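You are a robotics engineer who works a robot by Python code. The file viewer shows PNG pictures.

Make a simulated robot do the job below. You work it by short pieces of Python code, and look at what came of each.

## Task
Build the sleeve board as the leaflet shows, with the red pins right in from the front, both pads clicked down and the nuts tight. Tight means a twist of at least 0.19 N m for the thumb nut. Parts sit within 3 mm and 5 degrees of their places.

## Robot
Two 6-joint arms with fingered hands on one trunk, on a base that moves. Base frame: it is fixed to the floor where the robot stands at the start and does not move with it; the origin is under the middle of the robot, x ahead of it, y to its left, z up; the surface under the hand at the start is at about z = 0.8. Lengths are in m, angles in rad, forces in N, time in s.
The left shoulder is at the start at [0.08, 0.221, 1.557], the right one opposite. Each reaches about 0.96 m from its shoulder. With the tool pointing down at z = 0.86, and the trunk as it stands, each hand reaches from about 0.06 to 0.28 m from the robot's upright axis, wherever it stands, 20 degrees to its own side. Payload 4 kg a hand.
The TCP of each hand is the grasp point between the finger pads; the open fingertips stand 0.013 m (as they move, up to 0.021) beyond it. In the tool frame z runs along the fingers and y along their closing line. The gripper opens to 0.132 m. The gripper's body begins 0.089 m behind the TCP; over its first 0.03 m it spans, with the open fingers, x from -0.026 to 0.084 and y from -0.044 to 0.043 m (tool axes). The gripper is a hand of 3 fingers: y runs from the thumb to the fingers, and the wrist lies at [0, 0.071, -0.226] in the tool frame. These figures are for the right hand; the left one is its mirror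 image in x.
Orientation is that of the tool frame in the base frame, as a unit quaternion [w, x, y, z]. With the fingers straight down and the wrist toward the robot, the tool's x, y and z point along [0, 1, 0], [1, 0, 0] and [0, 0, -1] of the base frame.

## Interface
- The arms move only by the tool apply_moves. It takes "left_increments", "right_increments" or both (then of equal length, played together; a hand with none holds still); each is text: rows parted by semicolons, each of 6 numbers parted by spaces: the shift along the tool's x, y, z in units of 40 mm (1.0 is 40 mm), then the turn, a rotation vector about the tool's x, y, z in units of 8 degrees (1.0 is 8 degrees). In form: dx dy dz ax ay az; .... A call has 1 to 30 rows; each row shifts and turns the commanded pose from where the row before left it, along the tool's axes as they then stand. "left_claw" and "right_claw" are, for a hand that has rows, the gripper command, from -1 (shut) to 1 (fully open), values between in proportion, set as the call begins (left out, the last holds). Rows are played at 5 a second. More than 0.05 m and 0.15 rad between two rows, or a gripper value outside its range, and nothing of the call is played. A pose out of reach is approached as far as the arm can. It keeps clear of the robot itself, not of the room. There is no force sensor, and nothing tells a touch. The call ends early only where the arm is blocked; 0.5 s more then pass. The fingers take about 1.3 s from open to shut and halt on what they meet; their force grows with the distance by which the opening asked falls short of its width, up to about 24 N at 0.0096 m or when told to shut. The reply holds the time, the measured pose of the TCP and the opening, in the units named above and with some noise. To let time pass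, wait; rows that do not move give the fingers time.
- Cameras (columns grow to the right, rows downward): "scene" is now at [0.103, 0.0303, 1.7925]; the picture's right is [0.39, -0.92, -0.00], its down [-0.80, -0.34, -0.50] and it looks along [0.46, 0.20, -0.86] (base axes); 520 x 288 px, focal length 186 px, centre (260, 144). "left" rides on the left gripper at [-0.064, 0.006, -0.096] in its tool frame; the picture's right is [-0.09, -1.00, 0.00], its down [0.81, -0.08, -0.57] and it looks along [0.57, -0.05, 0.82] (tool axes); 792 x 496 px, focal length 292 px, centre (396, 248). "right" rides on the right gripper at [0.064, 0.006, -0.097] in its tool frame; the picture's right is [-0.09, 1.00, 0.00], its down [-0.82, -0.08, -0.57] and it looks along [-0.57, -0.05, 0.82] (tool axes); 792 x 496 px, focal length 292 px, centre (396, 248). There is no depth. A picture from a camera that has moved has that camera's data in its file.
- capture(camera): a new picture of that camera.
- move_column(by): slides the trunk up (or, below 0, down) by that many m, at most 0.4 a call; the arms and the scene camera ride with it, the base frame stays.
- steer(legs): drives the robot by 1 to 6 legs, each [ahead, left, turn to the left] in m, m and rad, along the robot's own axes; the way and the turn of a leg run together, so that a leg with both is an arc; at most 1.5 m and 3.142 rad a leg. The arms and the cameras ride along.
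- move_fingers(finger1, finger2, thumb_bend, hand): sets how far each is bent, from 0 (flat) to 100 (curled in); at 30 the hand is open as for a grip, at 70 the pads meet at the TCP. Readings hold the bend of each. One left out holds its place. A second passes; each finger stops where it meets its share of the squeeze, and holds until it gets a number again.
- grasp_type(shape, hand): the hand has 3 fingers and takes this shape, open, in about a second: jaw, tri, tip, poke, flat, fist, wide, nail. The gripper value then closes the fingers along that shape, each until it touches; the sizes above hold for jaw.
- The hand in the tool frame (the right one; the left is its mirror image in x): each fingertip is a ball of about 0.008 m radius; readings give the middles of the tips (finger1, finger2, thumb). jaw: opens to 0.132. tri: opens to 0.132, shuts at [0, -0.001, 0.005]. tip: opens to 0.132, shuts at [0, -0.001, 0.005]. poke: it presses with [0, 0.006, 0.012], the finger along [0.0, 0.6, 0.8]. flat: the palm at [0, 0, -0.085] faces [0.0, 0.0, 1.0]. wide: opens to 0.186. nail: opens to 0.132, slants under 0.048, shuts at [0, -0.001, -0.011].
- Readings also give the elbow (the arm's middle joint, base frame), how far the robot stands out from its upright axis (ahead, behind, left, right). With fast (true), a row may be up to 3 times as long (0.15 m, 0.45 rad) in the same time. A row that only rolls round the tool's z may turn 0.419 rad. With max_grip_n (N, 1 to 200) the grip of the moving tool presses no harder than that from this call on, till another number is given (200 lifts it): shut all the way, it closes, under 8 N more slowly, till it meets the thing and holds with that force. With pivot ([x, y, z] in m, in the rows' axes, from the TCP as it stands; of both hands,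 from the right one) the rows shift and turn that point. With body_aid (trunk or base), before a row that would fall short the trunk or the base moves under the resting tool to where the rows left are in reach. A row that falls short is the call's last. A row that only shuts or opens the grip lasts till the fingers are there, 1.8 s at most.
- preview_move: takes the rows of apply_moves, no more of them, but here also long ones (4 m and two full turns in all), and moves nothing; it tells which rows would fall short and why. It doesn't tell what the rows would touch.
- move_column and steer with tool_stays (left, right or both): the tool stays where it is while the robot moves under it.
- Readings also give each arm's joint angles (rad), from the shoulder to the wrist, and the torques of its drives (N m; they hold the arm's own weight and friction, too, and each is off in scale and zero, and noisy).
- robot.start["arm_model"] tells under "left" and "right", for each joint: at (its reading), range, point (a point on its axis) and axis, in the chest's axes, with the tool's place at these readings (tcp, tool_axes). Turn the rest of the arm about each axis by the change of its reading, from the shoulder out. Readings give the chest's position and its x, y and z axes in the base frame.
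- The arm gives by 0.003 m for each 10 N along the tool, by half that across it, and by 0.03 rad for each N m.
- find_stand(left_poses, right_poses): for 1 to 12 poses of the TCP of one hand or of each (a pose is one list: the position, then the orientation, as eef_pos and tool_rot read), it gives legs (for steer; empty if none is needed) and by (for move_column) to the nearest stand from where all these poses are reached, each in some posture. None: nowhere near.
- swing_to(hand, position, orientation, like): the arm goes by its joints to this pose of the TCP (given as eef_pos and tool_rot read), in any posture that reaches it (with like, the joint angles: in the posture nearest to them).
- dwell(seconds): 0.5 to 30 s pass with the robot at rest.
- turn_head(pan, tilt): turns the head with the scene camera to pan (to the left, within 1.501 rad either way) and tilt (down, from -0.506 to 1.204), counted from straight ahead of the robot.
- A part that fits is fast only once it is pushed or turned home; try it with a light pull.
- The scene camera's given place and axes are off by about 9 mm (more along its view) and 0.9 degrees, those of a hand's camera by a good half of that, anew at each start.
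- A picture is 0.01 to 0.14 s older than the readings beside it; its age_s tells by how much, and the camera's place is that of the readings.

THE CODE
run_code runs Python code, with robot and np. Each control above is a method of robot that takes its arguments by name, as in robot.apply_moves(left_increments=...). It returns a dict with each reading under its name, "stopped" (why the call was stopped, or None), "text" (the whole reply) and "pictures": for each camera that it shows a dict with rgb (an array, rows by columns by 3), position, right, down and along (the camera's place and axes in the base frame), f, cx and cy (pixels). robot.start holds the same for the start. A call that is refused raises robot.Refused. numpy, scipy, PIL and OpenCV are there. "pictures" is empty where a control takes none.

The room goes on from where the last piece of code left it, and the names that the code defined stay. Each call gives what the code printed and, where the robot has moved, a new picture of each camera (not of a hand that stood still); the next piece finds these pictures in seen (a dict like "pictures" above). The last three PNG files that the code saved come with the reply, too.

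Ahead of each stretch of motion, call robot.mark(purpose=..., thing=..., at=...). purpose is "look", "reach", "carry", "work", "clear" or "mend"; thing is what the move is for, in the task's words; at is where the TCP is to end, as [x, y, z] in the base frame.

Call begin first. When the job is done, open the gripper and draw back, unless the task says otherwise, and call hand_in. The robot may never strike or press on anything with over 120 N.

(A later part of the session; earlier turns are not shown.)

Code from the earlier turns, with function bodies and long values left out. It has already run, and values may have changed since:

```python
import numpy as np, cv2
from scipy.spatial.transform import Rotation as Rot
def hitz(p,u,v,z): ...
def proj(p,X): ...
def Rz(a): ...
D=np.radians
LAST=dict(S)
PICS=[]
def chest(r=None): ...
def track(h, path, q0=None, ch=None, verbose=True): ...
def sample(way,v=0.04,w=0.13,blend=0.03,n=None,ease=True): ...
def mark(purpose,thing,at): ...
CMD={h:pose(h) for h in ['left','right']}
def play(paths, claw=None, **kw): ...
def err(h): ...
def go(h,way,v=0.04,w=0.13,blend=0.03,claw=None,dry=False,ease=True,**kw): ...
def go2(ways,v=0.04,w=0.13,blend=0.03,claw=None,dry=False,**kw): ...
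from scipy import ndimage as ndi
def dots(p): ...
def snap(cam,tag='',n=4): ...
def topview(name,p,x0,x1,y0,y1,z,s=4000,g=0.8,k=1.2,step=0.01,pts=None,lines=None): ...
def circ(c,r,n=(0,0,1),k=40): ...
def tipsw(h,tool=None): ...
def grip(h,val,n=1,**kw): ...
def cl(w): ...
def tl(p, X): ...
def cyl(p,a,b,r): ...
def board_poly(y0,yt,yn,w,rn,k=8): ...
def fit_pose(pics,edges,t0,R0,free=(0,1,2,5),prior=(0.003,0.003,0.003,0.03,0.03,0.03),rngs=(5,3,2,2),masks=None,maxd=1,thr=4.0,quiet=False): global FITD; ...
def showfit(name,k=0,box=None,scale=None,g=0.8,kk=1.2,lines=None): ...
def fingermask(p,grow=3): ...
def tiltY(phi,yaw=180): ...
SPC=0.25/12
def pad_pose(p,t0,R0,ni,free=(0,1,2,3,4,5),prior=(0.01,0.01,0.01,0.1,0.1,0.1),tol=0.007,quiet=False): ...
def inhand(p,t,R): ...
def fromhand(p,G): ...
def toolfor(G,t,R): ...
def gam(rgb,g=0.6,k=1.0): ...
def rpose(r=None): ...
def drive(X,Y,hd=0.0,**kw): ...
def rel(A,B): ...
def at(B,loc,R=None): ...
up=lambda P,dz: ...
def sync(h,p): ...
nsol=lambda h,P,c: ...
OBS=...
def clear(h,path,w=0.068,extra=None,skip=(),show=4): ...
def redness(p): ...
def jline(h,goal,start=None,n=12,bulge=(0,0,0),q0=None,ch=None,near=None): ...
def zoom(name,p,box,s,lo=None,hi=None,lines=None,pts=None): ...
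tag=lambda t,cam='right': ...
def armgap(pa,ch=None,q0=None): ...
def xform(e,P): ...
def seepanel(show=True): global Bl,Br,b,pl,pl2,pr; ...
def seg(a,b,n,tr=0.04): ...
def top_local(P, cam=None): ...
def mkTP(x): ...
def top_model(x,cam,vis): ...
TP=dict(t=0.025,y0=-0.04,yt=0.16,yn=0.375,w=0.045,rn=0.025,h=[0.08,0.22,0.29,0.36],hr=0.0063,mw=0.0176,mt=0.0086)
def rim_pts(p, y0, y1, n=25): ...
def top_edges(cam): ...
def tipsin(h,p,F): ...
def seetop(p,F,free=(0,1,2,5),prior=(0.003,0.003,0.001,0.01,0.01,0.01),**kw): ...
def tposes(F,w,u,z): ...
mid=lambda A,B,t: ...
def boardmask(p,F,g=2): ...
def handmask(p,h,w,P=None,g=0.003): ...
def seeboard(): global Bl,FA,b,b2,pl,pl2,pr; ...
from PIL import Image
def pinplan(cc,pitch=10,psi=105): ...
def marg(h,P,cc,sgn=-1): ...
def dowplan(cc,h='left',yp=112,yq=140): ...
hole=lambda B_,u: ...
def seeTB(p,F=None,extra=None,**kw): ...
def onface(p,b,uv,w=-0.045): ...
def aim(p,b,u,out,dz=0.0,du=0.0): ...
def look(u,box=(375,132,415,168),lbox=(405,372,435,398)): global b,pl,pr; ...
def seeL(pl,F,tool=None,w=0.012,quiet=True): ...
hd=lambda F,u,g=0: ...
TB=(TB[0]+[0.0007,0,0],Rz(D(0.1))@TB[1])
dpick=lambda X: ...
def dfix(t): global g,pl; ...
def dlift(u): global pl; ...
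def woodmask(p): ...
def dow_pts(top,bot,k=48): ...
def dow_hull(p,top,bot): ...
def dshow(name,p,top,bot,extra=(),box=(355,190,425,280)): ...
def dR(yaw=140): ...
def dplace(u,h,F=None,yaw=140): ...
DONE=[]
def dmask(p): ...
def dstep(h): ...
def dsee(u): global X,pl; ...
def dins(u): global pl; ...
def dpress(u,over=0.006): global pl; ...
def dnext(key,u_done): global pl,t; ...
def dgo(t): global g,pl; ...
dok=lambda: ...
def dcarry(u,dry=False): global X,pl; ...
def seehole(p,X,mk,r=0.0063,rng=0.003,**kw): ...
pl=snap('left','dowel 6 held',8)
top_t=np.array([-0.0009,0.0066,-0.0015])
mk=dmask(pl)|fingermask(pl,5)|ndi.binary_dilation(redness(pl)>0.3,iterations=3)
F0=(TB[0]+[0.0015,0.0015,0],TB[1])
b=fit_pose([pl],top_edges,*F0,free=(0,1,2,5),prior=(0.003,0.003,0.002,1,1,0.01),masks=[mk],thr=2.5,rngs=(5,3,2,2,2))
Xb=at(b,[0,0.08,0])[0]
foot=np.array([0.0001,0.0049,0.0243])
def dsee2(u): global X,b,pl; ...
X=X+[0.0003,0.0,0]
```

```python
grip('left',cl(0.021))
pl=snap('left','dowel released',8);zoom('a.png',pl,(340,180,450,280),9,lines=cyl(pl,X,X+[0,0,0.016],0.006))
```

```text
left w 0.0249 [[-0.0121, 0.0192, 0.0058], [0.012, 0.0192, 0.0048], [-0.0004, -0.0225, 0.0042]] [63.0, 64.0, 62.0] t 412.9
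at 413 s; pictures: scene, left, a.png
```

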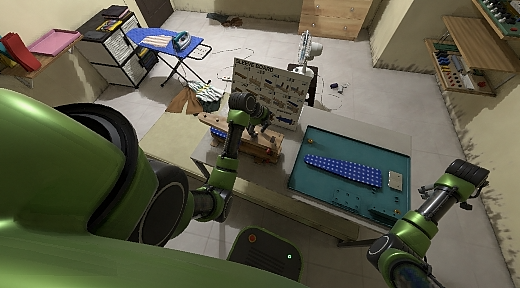

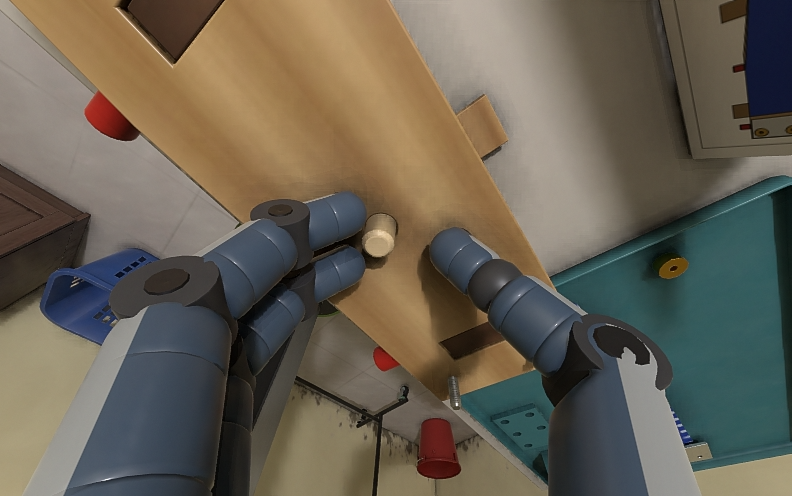

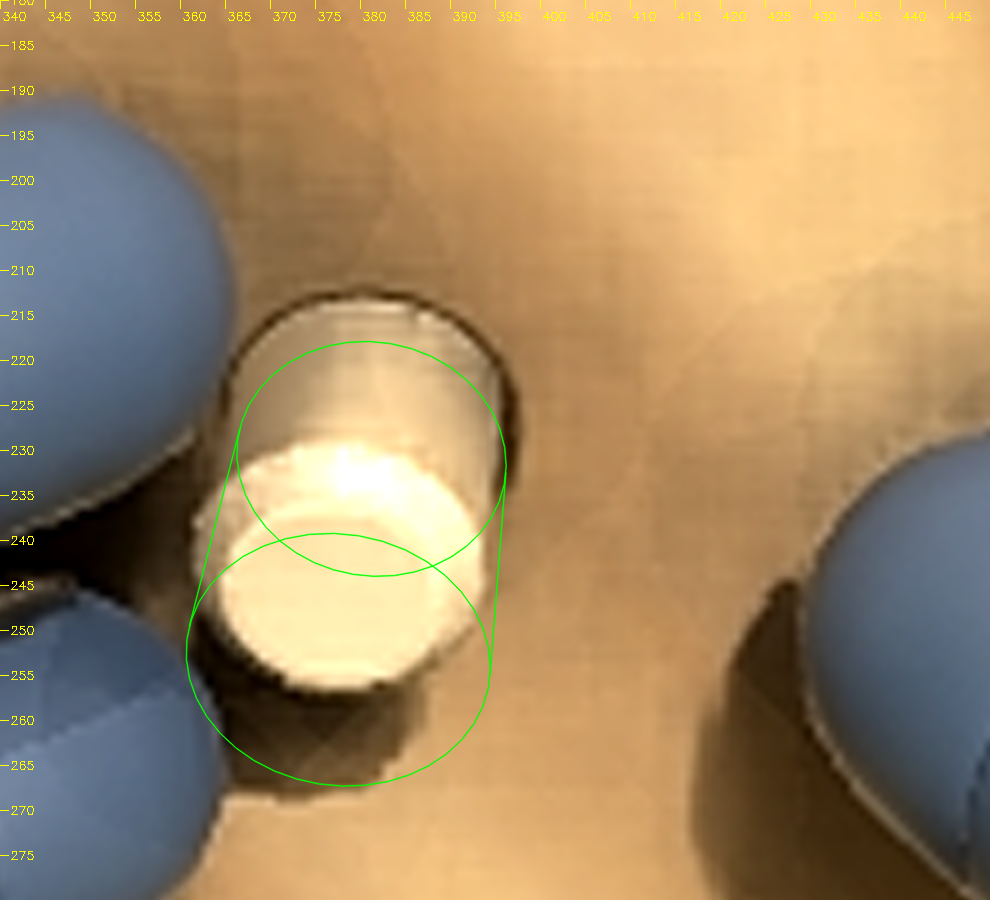

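```python
X=seehole(pl,X,fingermask(pl,2),rng=0.004);print(X)
P=CMD['left'];R=P[1];off=pl['tool'][0]-P[0];th=np.array(LAST['left_fingertips'][2])
Tp=lambda h:(X+[0,0,h]-pl['tool'][1]@th-off,R)
H=Tp(0.029);A=(np.r_[P[0][:2],H[0][2]],R)
play({'left':sample([P,A,H,Tp(0.019)],0.008,0.13,0.004)});err('left')
pl=snap('left','dowel pressed',8);print('thumb over hole mm',((tipsw('left',pl['tool'])[2]-X)*1e3).round(1),LAST['left_joint torques'])
```

```text
[0.6586 0.5065 0.9505]
left at [0.6415 0.5196 0.979 ] meas-cmd mm [1.9 0.7 4.8] deg [-0.43 -0.64 -0.51] w 0.0227 q [0.197, 0.096, 0.0, 1.998, 0.48, -1.613, 2.37]
thumb over hole mm [-2.3  0.6 24.9] [0.6, 7.11, -1.51, 2.29, -0.89, -0.56, -0.11]
at 415 s; pictures: scene, left
```

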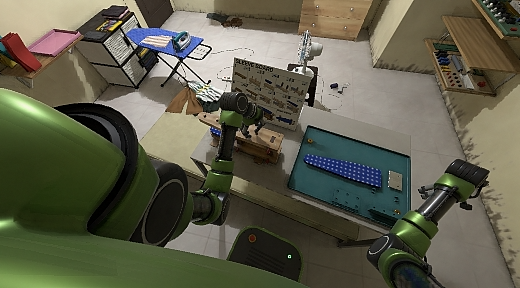

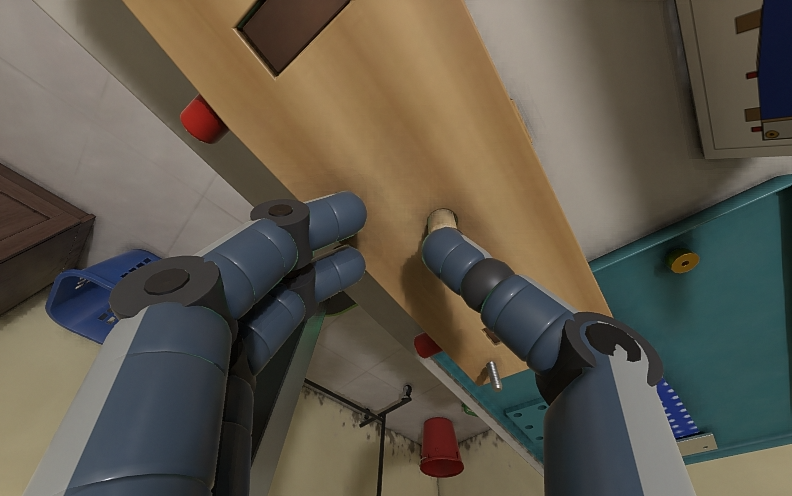

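```python
DONE.append(0.08);OBS['d4']=(TB,(-0.006,0.074,0),(0.006,0.086,0.017))
print(TP)
```

```text
{'t': 0.025, 'y0': -0.04, 'yt': 0.16, 'yn': 0.375, 'w': 0.045, 'rn': 0.025, 'h': [0.08, 0.22, 0.29, 0.36], 'hr': 0.0063, 'mw': 0.0176, 'mt': 0.0086}
at 415 s; pictures: none, as the robot has not moved
```

```python
print(SPC)
p=tag('top board lifted');topview('a.png',tag('parked over plate'),0.62,0.86,-0.16,0.32,0.8238,s=2800)
topview('b.png',tag('pin 3 before hole'),0.62,0.86,-0.16,0.32,0.8238,s=2800)
for nm in ('parked over plate','pre pin 4','at pin 4','pre pin 3','pin 3 before hole'):
    p=tag(nm);d=dots(p);W=np.array([hitz(p,u,v,0.8238) for u,v,a in d]);W=W[(W[:,1]<0.3)&(W[:,0]>0.6)&(W[:,0]<0.9)]
    print(nm,len(W),W[:,:2].min(0).round(3),W[:,:2].max(0).round(3))
```

```text
0.020833333333333332
parked over plate 30 [ 0.673 -0.031] [0.736 0.184]
pre pin 4 18 [ 0.686 -0.11 ] [0.749 0.017]
at pin 4 23 [ 0.676 -0.111] [0.747 0.243]
pre pin 3 20 [ 0.686 -0.11 ] [0.749 0.038]
pin 3 before hole 39 [ 0.664 -0.008] [0.745 0.262]
at 415 s; pictures: a.png, b.png
```

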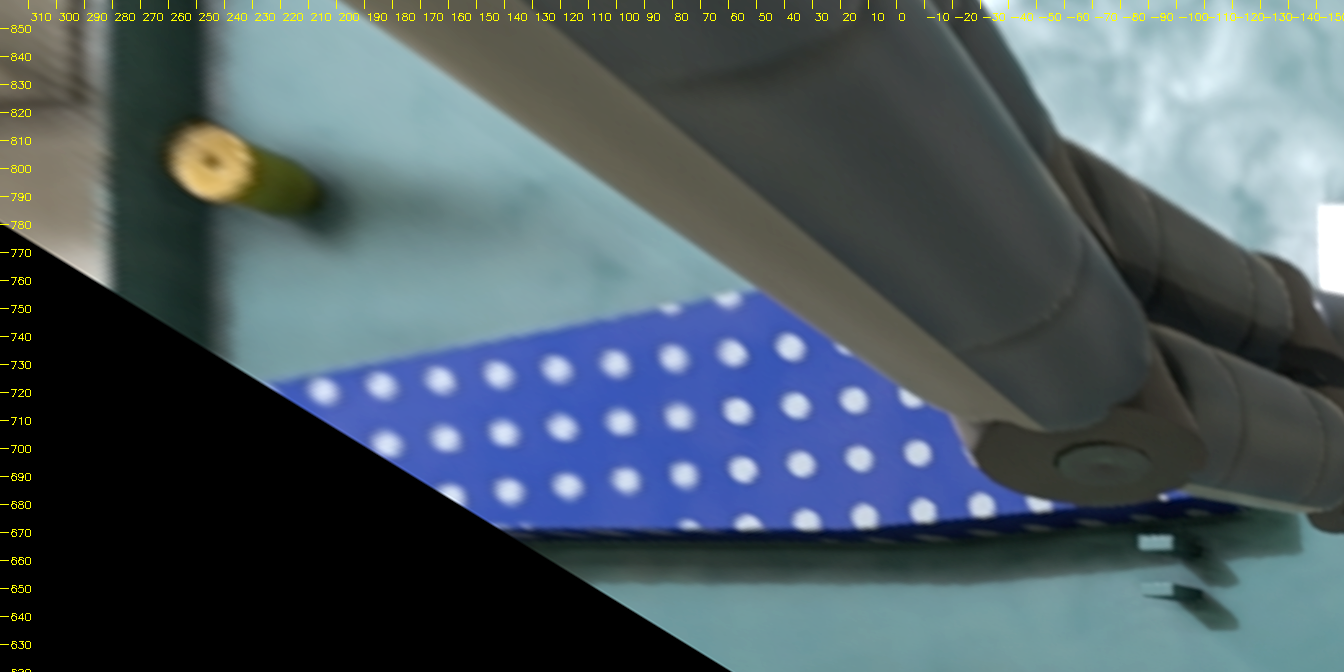

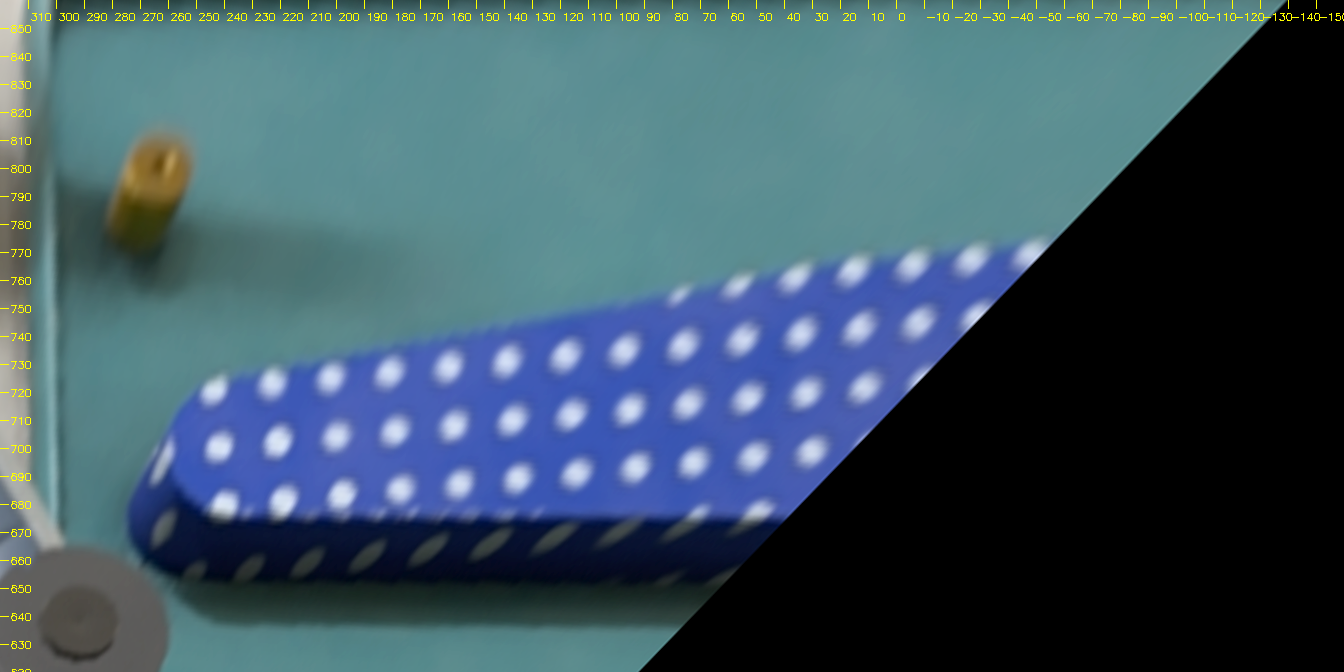

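```python
PD=(np.array([0.714,0.079,0.8238]),Rz(D(5.4)))
for nm in ('parked over plate','pre pin 4','pin 3 before hole'): r_=pad_pose(tag(nm),*PD,8,free=(0,1,5))
PD=pad_pose(tag('parked over plate'),*PD,8,free=(0,1,5));PD=(PD[0]+[0.002,0,0],PD[1])
print(LAST['trunk travel left (down, up)'],chest()[0])
def padgrasp(F,du=-0.022,tilt=-15,dz=-0.006): return (at(F,[0,du,dz])[0],F[1]@tiltY(tilt))
PG=at(TB,[0,0.215,0.02])
for z in (1.36,1.40,1.438):
    print(z,'pick',[(Y,min(marg('right',up(padgrasp(PD),dz),np.array([0.126,Y,z])) for dz in (0,0.05,0.19)),nsol('right',padgrasp(PD),np.array([0.126,Y,z]))[0][0][6]) for Y in (0.10,0.13,0.16,0.19)])
    print(z,'place',[(Y,[ (s[0][0][3],s[0][1]) if s else None for s in [nsol('right',up(padgrasp(PG),dz),np.array([0.126,Y,z])) for dz in (0,0.05)]]) for Y in (0.32,0.36,0.40,0.44,0.48)])
```

```text
pad n 30 med 0.21 t [0.7112 0.0775 0.8238] rot deg [0.   0.   5.46]
pad n 14 med 0.1 t [0.7117 0.0775 0.8238] rot deg [0.   0.   5.34]
pad n 36 med 0.44 t [0.7154 0.0748 0.8238] rot deg [0.   0.   4.92]
pad n 30 med 0.21 t [0.7112 0.0775 0.8238] rot deg [0.   0.   5.46]
[-0.692, 0.148] [0.1261 0.2574 1.4393]
1.36 pick [(0.1, -0.01, -2.79), (0.13, -0.06, -2.85), (0.16, -0.11, -2.91), (0.19, -0.12, -2.98)]
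1.36 place [(0.32, [(0.47, 0.43), (0.64, 0.52)]), (0.36, [(0.86, 0.52), (0.96, 0.43)]), (0.4, [(1.09, 0.46), (1.17, 0.37)]), (0.44, [(1.27, 0.42), (1.34, 0.33)]), (0.48, [(1.42, 0.39), (1.48, 0.3)])]
1.4 pick [(0.1, 0.03, -2.73), (0.13, -0.02, -2.79), (0.16, -0.07, -2.86), (0.19, -0.12, -2.93)]
1.4 place [(0.32, [None, (0.52, 0.48)]), (0.36, [(0.75, 0.61), (0.88, 0.5)]), (0.4, [(1.01, 0.54), (1.11, 0.44)]), (0.44, [(1.2, 0.5), (1.29, 0.4)]), (0.48, [(1.35, 0.47), (1.43, 0.37)])]
1.438 pick [(0.1, 0.07, -2.66), (0.13, 0.02, -2.73), (0.16, -0.03, -2.8), (0.19, -0.09, -2.88)]
1.438 place [(0.32, [None, None]), (0.36, [(0.6, 0.56), (0.79, 0.58)]), (0.4, [(0.91, 0.62), (1.04, 0.51)]), (0.44, [(1.11, 0.58), (1.22, 0.47)]), (0.48, [(1.28, 0.54), (1.38, 0.45)])]
at 415 s; pictures: none, as the robot has not moved
```

```python
PD=pad_pose(tag('parked over plate'),*PD,8,free=(0,1,5))
OBS['bpad']=(PD,(-0.045,-0.185,-0.02),(0.045,0.185,0));OBS.pop('dowels',None)
Ys=0.145;dY=rpose()[0][1]-Ys
pre=up(padgrasp(PD),0.075);Rpre=(pre[0]+[0,dY,0],pre[1])
P=CMD['left'];Lw=(np.array([0.516,0.69,1.03]),tiltY(-13,178))
wl=[up(P,0.035),Lw];wr=jline('right',Rpre,bulge=(0,0,0.02))
pa=go2({'left':wl,'right':wr},v=0.04,w=0.13,dry=True);clear('left',pa['left'][1:],w=0.022);clear('right',pa['right'],w=0.11);armgap(pa)
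```

```text
pad n 30 med 0.21 t [0.7112 0.0775 0.8238] rot deg [0.   0.   5.46]
left n 13 unreach 0 min margin 0.21 max jump 0.07 end [ 0.84  0.08  0.    2.15  0.67 -1.8   2.66]
right n 13 unreach 0 min margin 0.13 max jump 0.08 end [-0.41  0.26  0.    1.49 -0.44 -1.14 -2.87]
clear [('d4', 17, 0.0, 10), ('top', 34, 0.0, 10), ('ten1', 54, 0.0, 5), ('h3', 56, 2.5, 5)]
clear [('bpad', 52, 12.0, 5), ('tray', 54, 12.0, 5), ('table', 76, 12.0, 5), ('leaflet', 139, 12.0, 12)]
arm gap mm [322 322 322 322 322 322 322 322 322 321 320 315 310]
at 415 s; pictures: none, as the robot has not moved
```

```python
mark('reach','big pad',padgrasp(PD)[0])
play(pa,{'right':cl(0.112)},max_grip_n=200);err('left');err('right')
plD=snap('left','four dowels',8)
drive(0.124,Ys,0.0)
pr=snap('right','above big pad',8);pl=snap('left','x',4);sync('right',pr);sync('left',pl)
PD=pad_pose(pr,*PD,8,free=(0,1,5));r_=pad_pose(pr,*PD,8)
Image.fromarray(gam(plD['rgb'],0.7,1.2).astype(np.uint8)).resize((1584,992),Image.BICUBIC).save('a.png')
```

```text
left at [0.5184 0.6918 1.0281] meas-cmd mm [ 2.4  1.8 -1.9] deg [-0.1  -0.1  -0.24] w 0.0217 q [0.838, 0.075, 0.0, 2.162, 0.672, -1.808, 2.665]
right at [0.7154 0.1713 0.8918] meas-cmd mm [ 2.1  0.7 -1. ] deg [ 0.11 -0.01  0.17] w 0.113 q [-0.407, 0.246, 0.0, 1.508, -0.429, -1.145, -2.88]
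robot [0.1233 0.1421] -0.52 None
left at [0.5199 0.5755 1.0284] meas-cmd mm [ 4.3  3.8 -1.6] deg [-0.09 -0.11 -0.28] w 0.0217 q [0.838, 0.075, 0.0, 2.162, 0.674, -1.808, 2.665]
right at [0.7156 0.0551 0.8914] meas-cmd mm [ 3.2  3.  -1.4] deg [0.05 0.06 0.12] w 0.113 q [-0.405, 0.246, 0.0, 1.508, -0.429, -1.145, -2.88]
pad n 38 med 0.18 t [0.7129 0.0772 0.8238] rot deg [0.   0.   5.31]
pad n 38 med 0.1 t [0.7129 0.0771 0.8241] rot deg [0.   0.06 5.3 ]
at 421 s; pictures: scene, right, left, a.png
```

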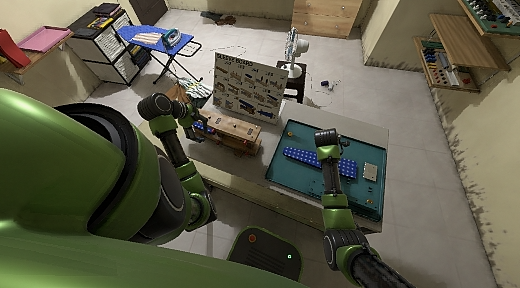

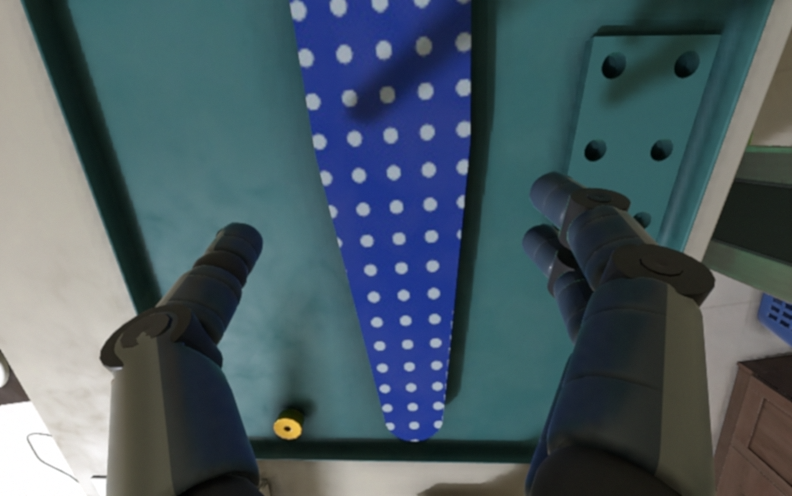

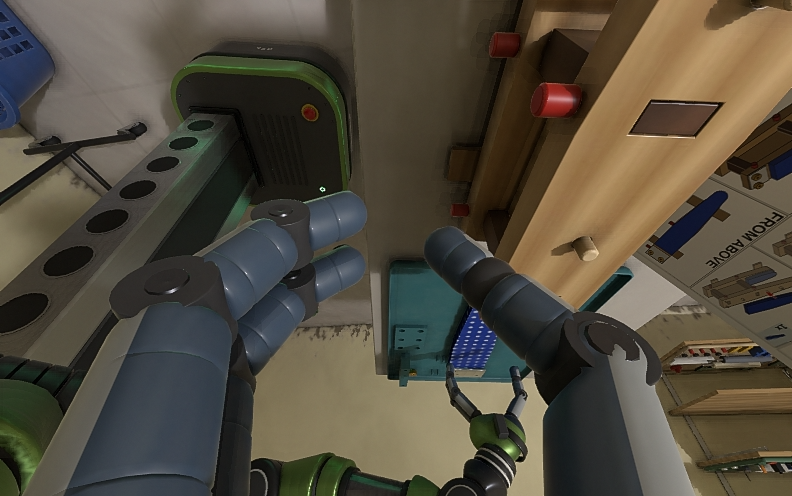

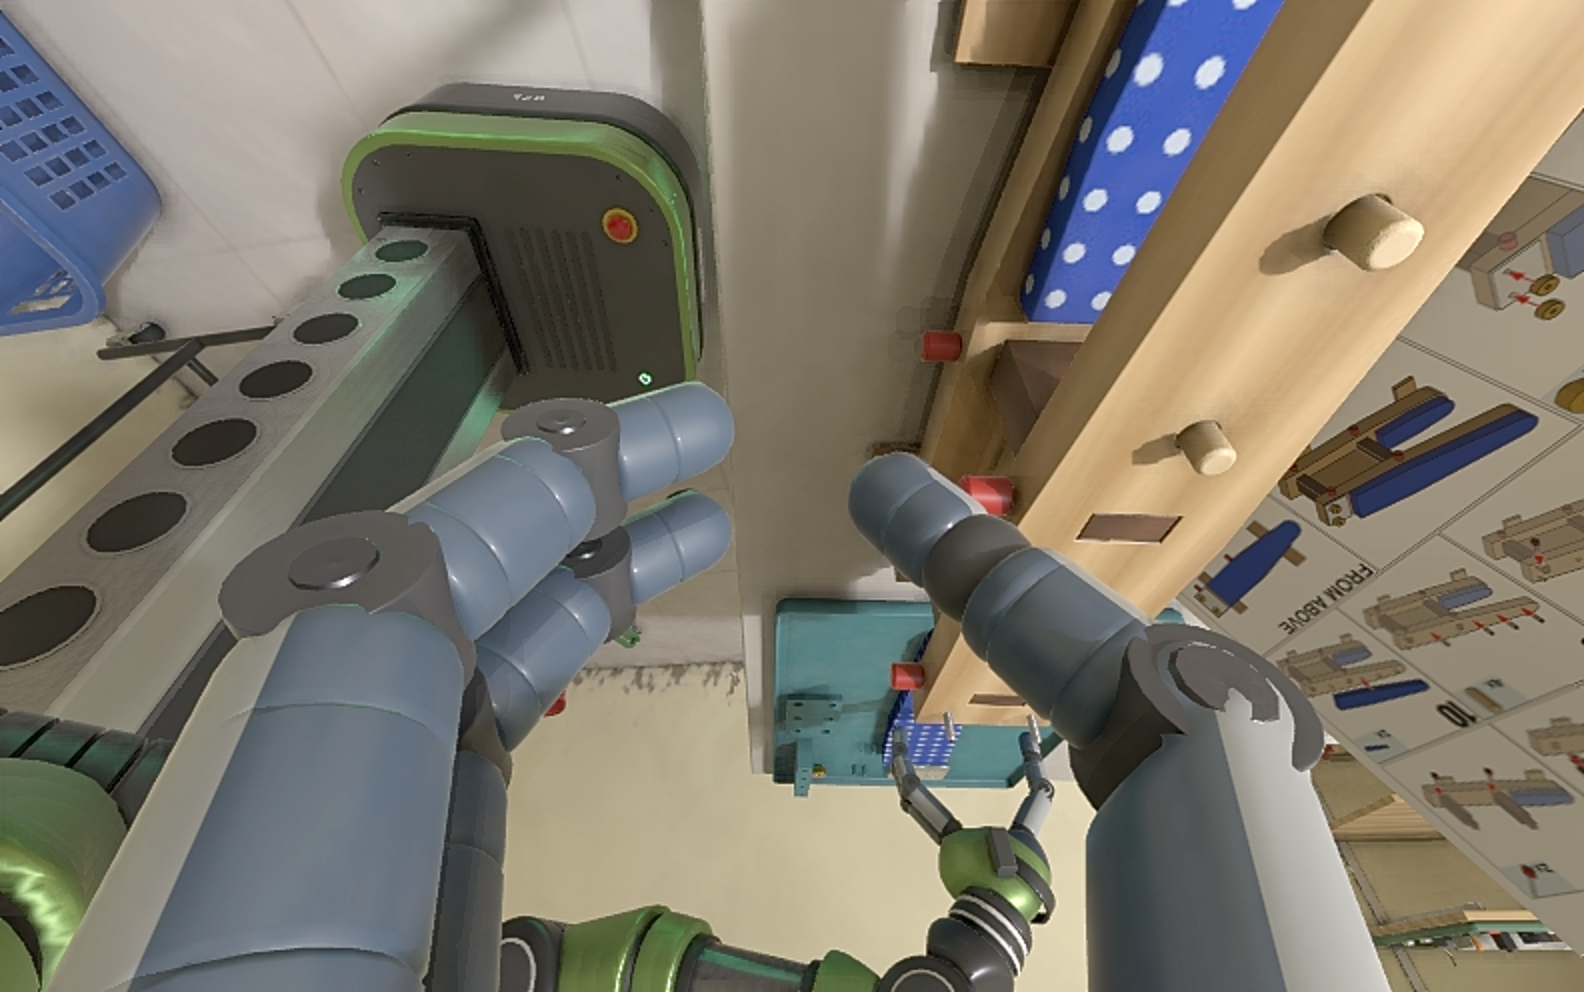

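```python
for i in (51,52,57,58,59): 
    t_,R_=PICS[i]['tool'];print(i,t_.round(4),np.degrees(np.arcsin(R_[2,:2])).round(1))
pol=np.array(board_poly(-0.185,-0.055,0.160,0.045,0.025));W=PD[0]+np.c_[pol,0*pol[:,0]]@PD[1].T
zoom('a.png',pr,(270,0,500,460),2.3,lines=[proj(pr,np.vstack([W,W[:1]]))])
print(LAST['right_fingertips'])
```

```text
51 [0.5743 0.1847 0.8143] [0.1 0. ]
52 [0.5722 0.1852 0.8155] [ 0.1 -0.2]
57 [0.5797 0.1407 0.8201] [-0.3  0.2]
58 [0.5797 0.1407 0.8199] [-0.3  0.2]
59 [0.5794 0.1419 0.8502] [-0.3  0.2]
[[0.0114, 0.0634, 0.0062], [-0.0121, 0.0647, 0.0051], [0.0, -0.0641, 0.0049]]
at 421 s; pictures: a.png
```

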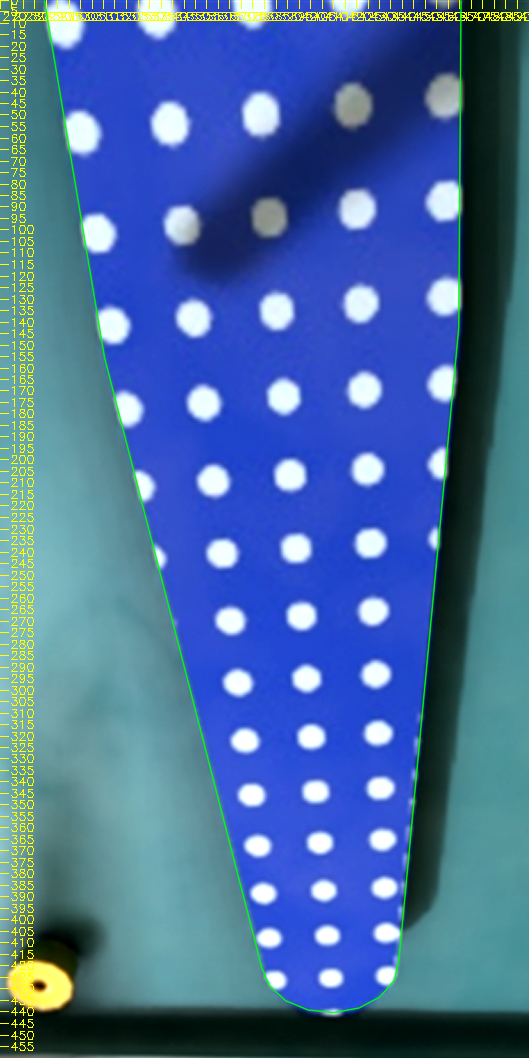

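```python
G=padgrasp(PD,du=-0.020,dz=-0.0022)
go('right',[up(G,0.03),G],v=0.025,blend=0.01)
pr=snap('right','at big pad',8);PD2=pad_pose(pr,*PD,8);print(tipsin('right',pr,PD2),LAST['right_joint torques'])
```

```text
right n 4 unreach 0 min margin 0.14 max jump 0.07 end [-0.41  0.27  0.    1.28 -0.49 -0.96 -2.77]
right at [0.7149 0.0556 0.8222] meas-cmd mm [ 0.2 -1.7  0.6] deg [0.05 0.06 0.22] w 0.113 q [-0.41, 0.253, 0.0, 1.297, -0.483, -0.963, -2.773]
pad n 33 med 0.14 t [0.7127 0.0771 0.8245] rot deg [0.12 0.05 5.3 ]
[[-63.4 -34.4  -5.3]
 [-64.8 -11.5 -10.3]
 [ 64.  -22.5  -6.8]] [2.24, 17.95, -0.16, 11.14, -0.69, 0.63, 0.27]
at 423 s; pictures: scene, right
```

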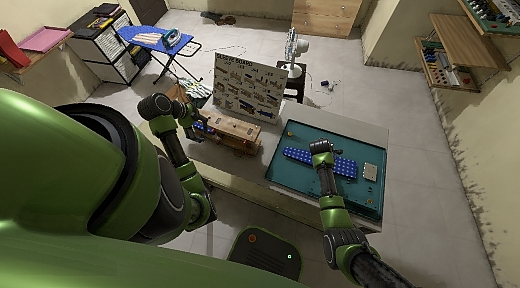

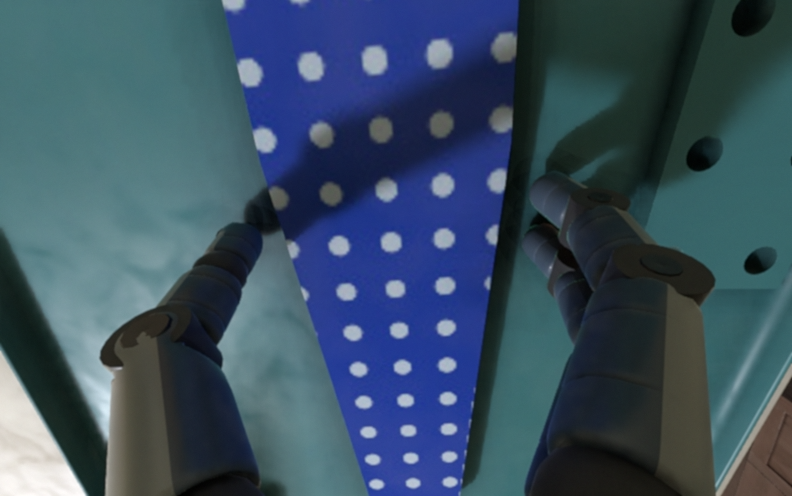

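```python
grip('right',-1,max_grip_n=24)
pr=snap('right','big pad gripped',8);PD2=pad_pose(pr,*PD2,8);print(tipsin('right',pr,PD2));Gp=inhand(pr,*PD2)
mark('carry','big pad',padgrasp(PG)[0])
P=CMD['right'];play({'right':[up(P,z) for z in (0.004,0.012,0.022,0.03)]});err('right')
pr=snap('right','big pad lifted',8);PD3=pad_pose(pr,*fromhand(pr,Gp),8);rel(inhand(pr,*PD3),Gp);Gp=inhand(pr,*PD3)
```

```text
right w 0.0765 [[0.0121, 0.0485, 0.0049], [-0.0124, 0.0467, 0.0047], [-0.0002, -0.0467, 0.0039]] [45.0, 47.0, 48.0] t 424.5
pad n 33 med 0.13 t [0.7119 0.0769 0.8246] rot deg [ 0.12 -0.01  5.38]
[[-48.  -34.8  -3.7]
 [-46.2 -11.   -9.8]
 [ 47.2 -22.4  -6. ]]
right at [0.714  0.0565 0.8505] meas-cmd mm [-0.7 -0.7 -1.1] deg [0.05 0.06 0.22] w 0.0769 q [-0.41, 0.244, 0.0, 1.395, -0.459, -1.042, -2.819]
pad n 33 med 0.13 t [0.7119 0.0776 0.8524] rot deg [-0.45 -0.31  5.32]
rel mm [ 0.1 -0.  -0.3] deg [-0.48 -0.11  0.  ]
at 426 s; pictures: scene, right
```

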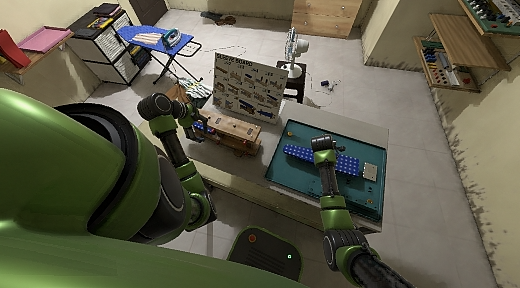

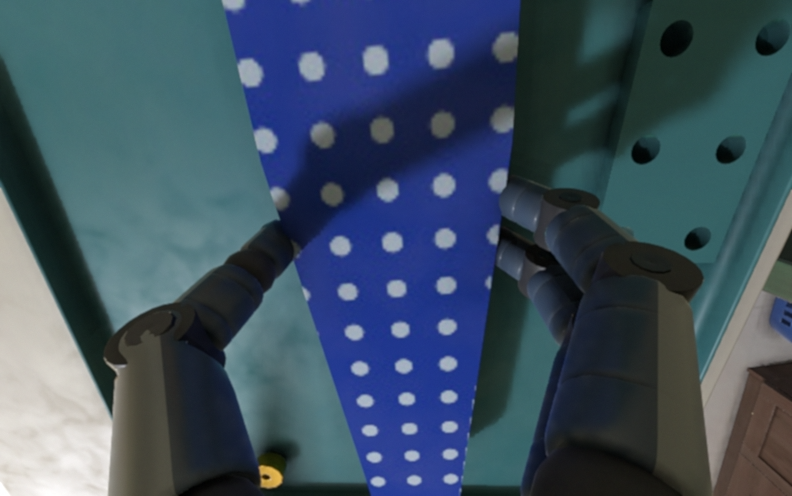

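```python
TB=(TB[0]+[0.0006,0.0005,0],TB[1]);PG=at(TB,[0,0.215,0.02])
Yf=0.42;dY=Yf-rpose()[0][1]
Gt=toolfor(Gp,*at(PG,[0,0,0.045]));Gc=(Gt[0]-[0,dY,0],Gt[1]);P=CMD['right']
way=[(np.array([0.70,0.075,0.92]),Gc[1]),(np.array([0.67,0.15,1.01]),Gc[1]),Gc]
pa=sample([P]+way,0.035,0.1,0.05);o=track('right',pa)
pp=np.array([np.r_[Gp[0]+Gp[1]@[w_,u_,-0.015],0.005] for u_,ww in ((-0.185,0.04),(-0.1,0.04),(0,0.035),(0.1,0.025),(0.18,0.015)) for w_ in (-ww,ww)])
OBS.pop('bpad',None);clear('right',pa,w=0.08,extra=pp,show=6);armgap({'right':pa,'left':[CMD['left']]*len(pa)});print(Gc[0])
```

```text
right n 13 unreach 0 min margin 0.20 max jump 0.11 end [-0.9   0.7   0.    1.14 -0.66 -1.51 -2.43]
clear [('tray', 23, 0.0, 30), ('studs', 23, 6.5, 31), ('d4', 29, 10.0, 31), ('top', 41, 6.0, 31), ('ten0', 44, 7.5, 30), ('table', 45, 0.0, 30)]
arm gap mm [309 304 295 285 272 257 239 221 204 188 170 151 139]
[0.6561 0.3405 1.0127]
at 426 s; pictures: none, as the robot has not moved
```

```python
play({'right':pa});err('right')
pr=snap('right','big pad up',8);F=pad_pose(pr,*fromhand(pr,Gp),8);rel(inhand(pr,*F),Gp)
assert abs(Rot.from_matrix(F[1]).as_rotvec()[0])<0.03 and F[0][2]>1.008
drive(0.124,Yf,0.0)
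pr=snap('right','big pad near',8);pl=snap('left','big pad near',8);sync('right',pr);sync('left',pl)
F=pad_pose(pr,*fromhand(pr,Gp),8);rel(inhand(pr,*F),Gp);Gp=inhand(pr,*F)
Image.fromarray(gam(pl['rgb'],0.7,1.2).astype(np.uint8)).resize((1584,992),Image.BICUBIC).save('a.png')
```

```text
right at [0.6564 0.3395 1.0135] meas-cmd mm [ 0.3 -1.   0.8] deg [0.07 0.12 0.05] w 0.076 q [-0.897, 0.686, 0.0, 1.173, -0.66, -1.525, -2.445]
pad n 33 med 0.14 t [0.6565 0.3568 1.0142] rot deg [ 0.57 -0.39  1.16]
rel mm [ 0.1 -4.  -1.2] deg [ 0.45 -0.51  0.35]
robot [0.1267 0.4156] -0.57 None
left at [0.5208 0.8448 1.0294] meas-cmd mm [-3.1 -3.7  1. ] deg [ 0.32 -0.14  0.14] w 0.0217 q [0.834, 0.072, 0.0, 2.168, 0.67, -1.81, 2.669]
right at [0.6578 0.6096 1.0127] meas-cmd mm [-2.  -3.9 -0. ] deg [0.26 0.25 0.  ] w 0.076 q [-0.895, 0.682, 0.0, 1.18, -0.658, -1.525, -2.447]
pad n 33 med 0.14 t [0.6575 0.6267 1.0137] rot deg [ 0.71 -0.25  1.19]
rel mm [ 0.2 -4.  -1.2] deg [ 0.45 -0.5   0.36]
at 431 s; pictures: scene, right, left, a.png
```

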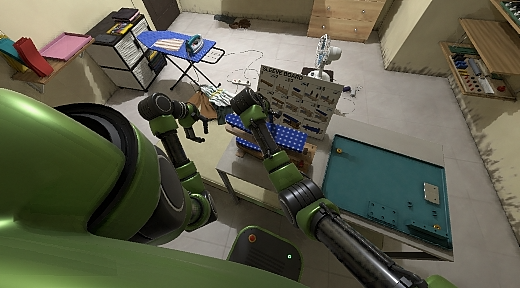

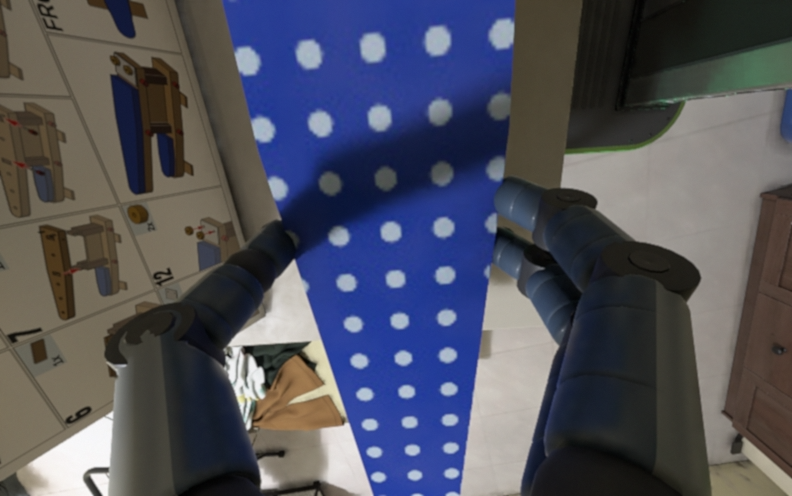

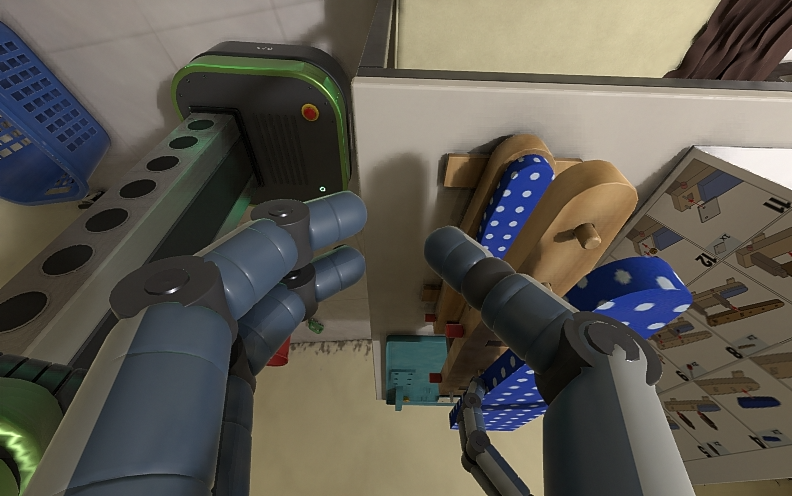

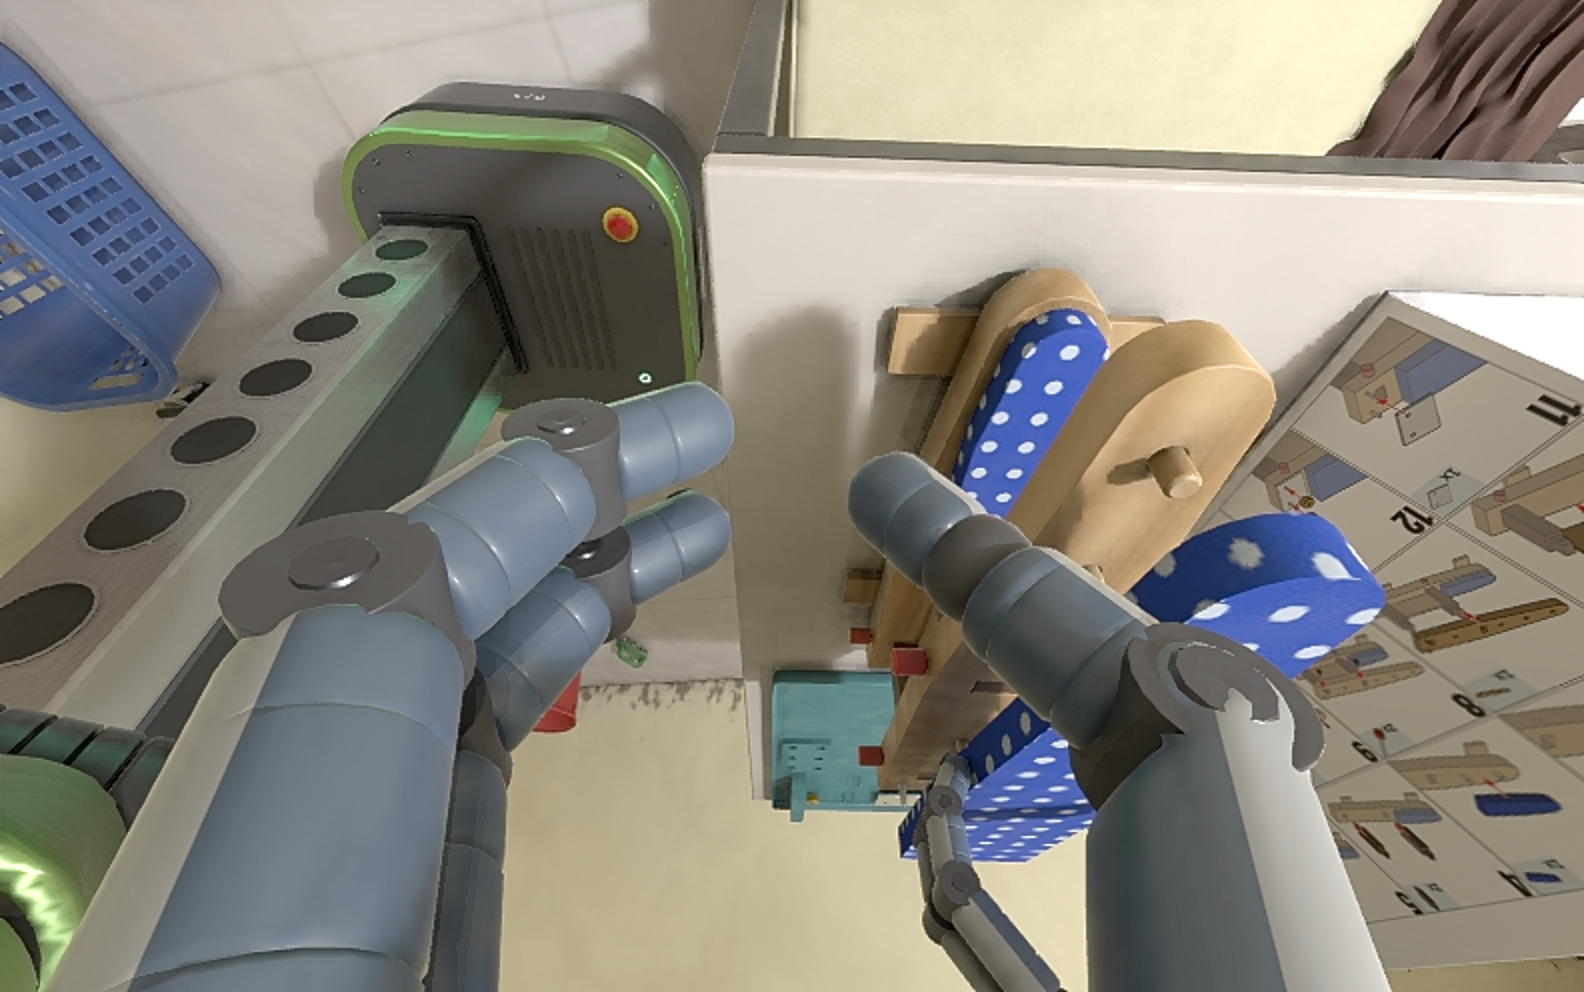

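```python
Gt=toolfor(Gp,*at(PG,[0,0,0.021]));P=CMD['right']
pa=sample([P,up(Gt,0.006),Gt],0.012,0.05,0.005);n_=max(len(pa),7);pa=sample([P,up(Gt,0.006),Gt],0.012,0.05,0.005,n=n_)
play({'right':pa,'left':[CMD['left']]*len(pa)},{'left':1.0});err('right')
pr=snap('right','big pad',8);pl=snap('left','big pad',8)
F=pad_pose(pr,*fromhand(pr,Gp),8);rel(inhand(pr,*F),Gp);Gp=inhand(pr,*F);rel(F,PG)
Image.fromarray(gam(pl['rgb'],0.7,1.2).astype(np.uint8)[100:440,380:740]).resize((1080,1020),Image.BICUBIC).save('a.png')
```

```text
right at [0.6553 0.6226 0.9913] meas-cmd mm [-0.5  0.3  1.2] deg [-0.12 -0.35 -0.07] w 0.076 q [-0.915, 0.709, 0.0, 1.063, -0.675, -1.478, -2.379]
pad n 33 med 0.14 t [0.6549 0.6404 0.9915] rot deg [-0.05 -0.36  0.73]
rel mm [-0.  0. -0.] deg [-0.01 -0.    0.  ]
rel mm [-0.6  0.4 21.8] deg [-0.05 -0.36 -0.  ]
at 433 s; pictures: scene, right, left, a.png
```

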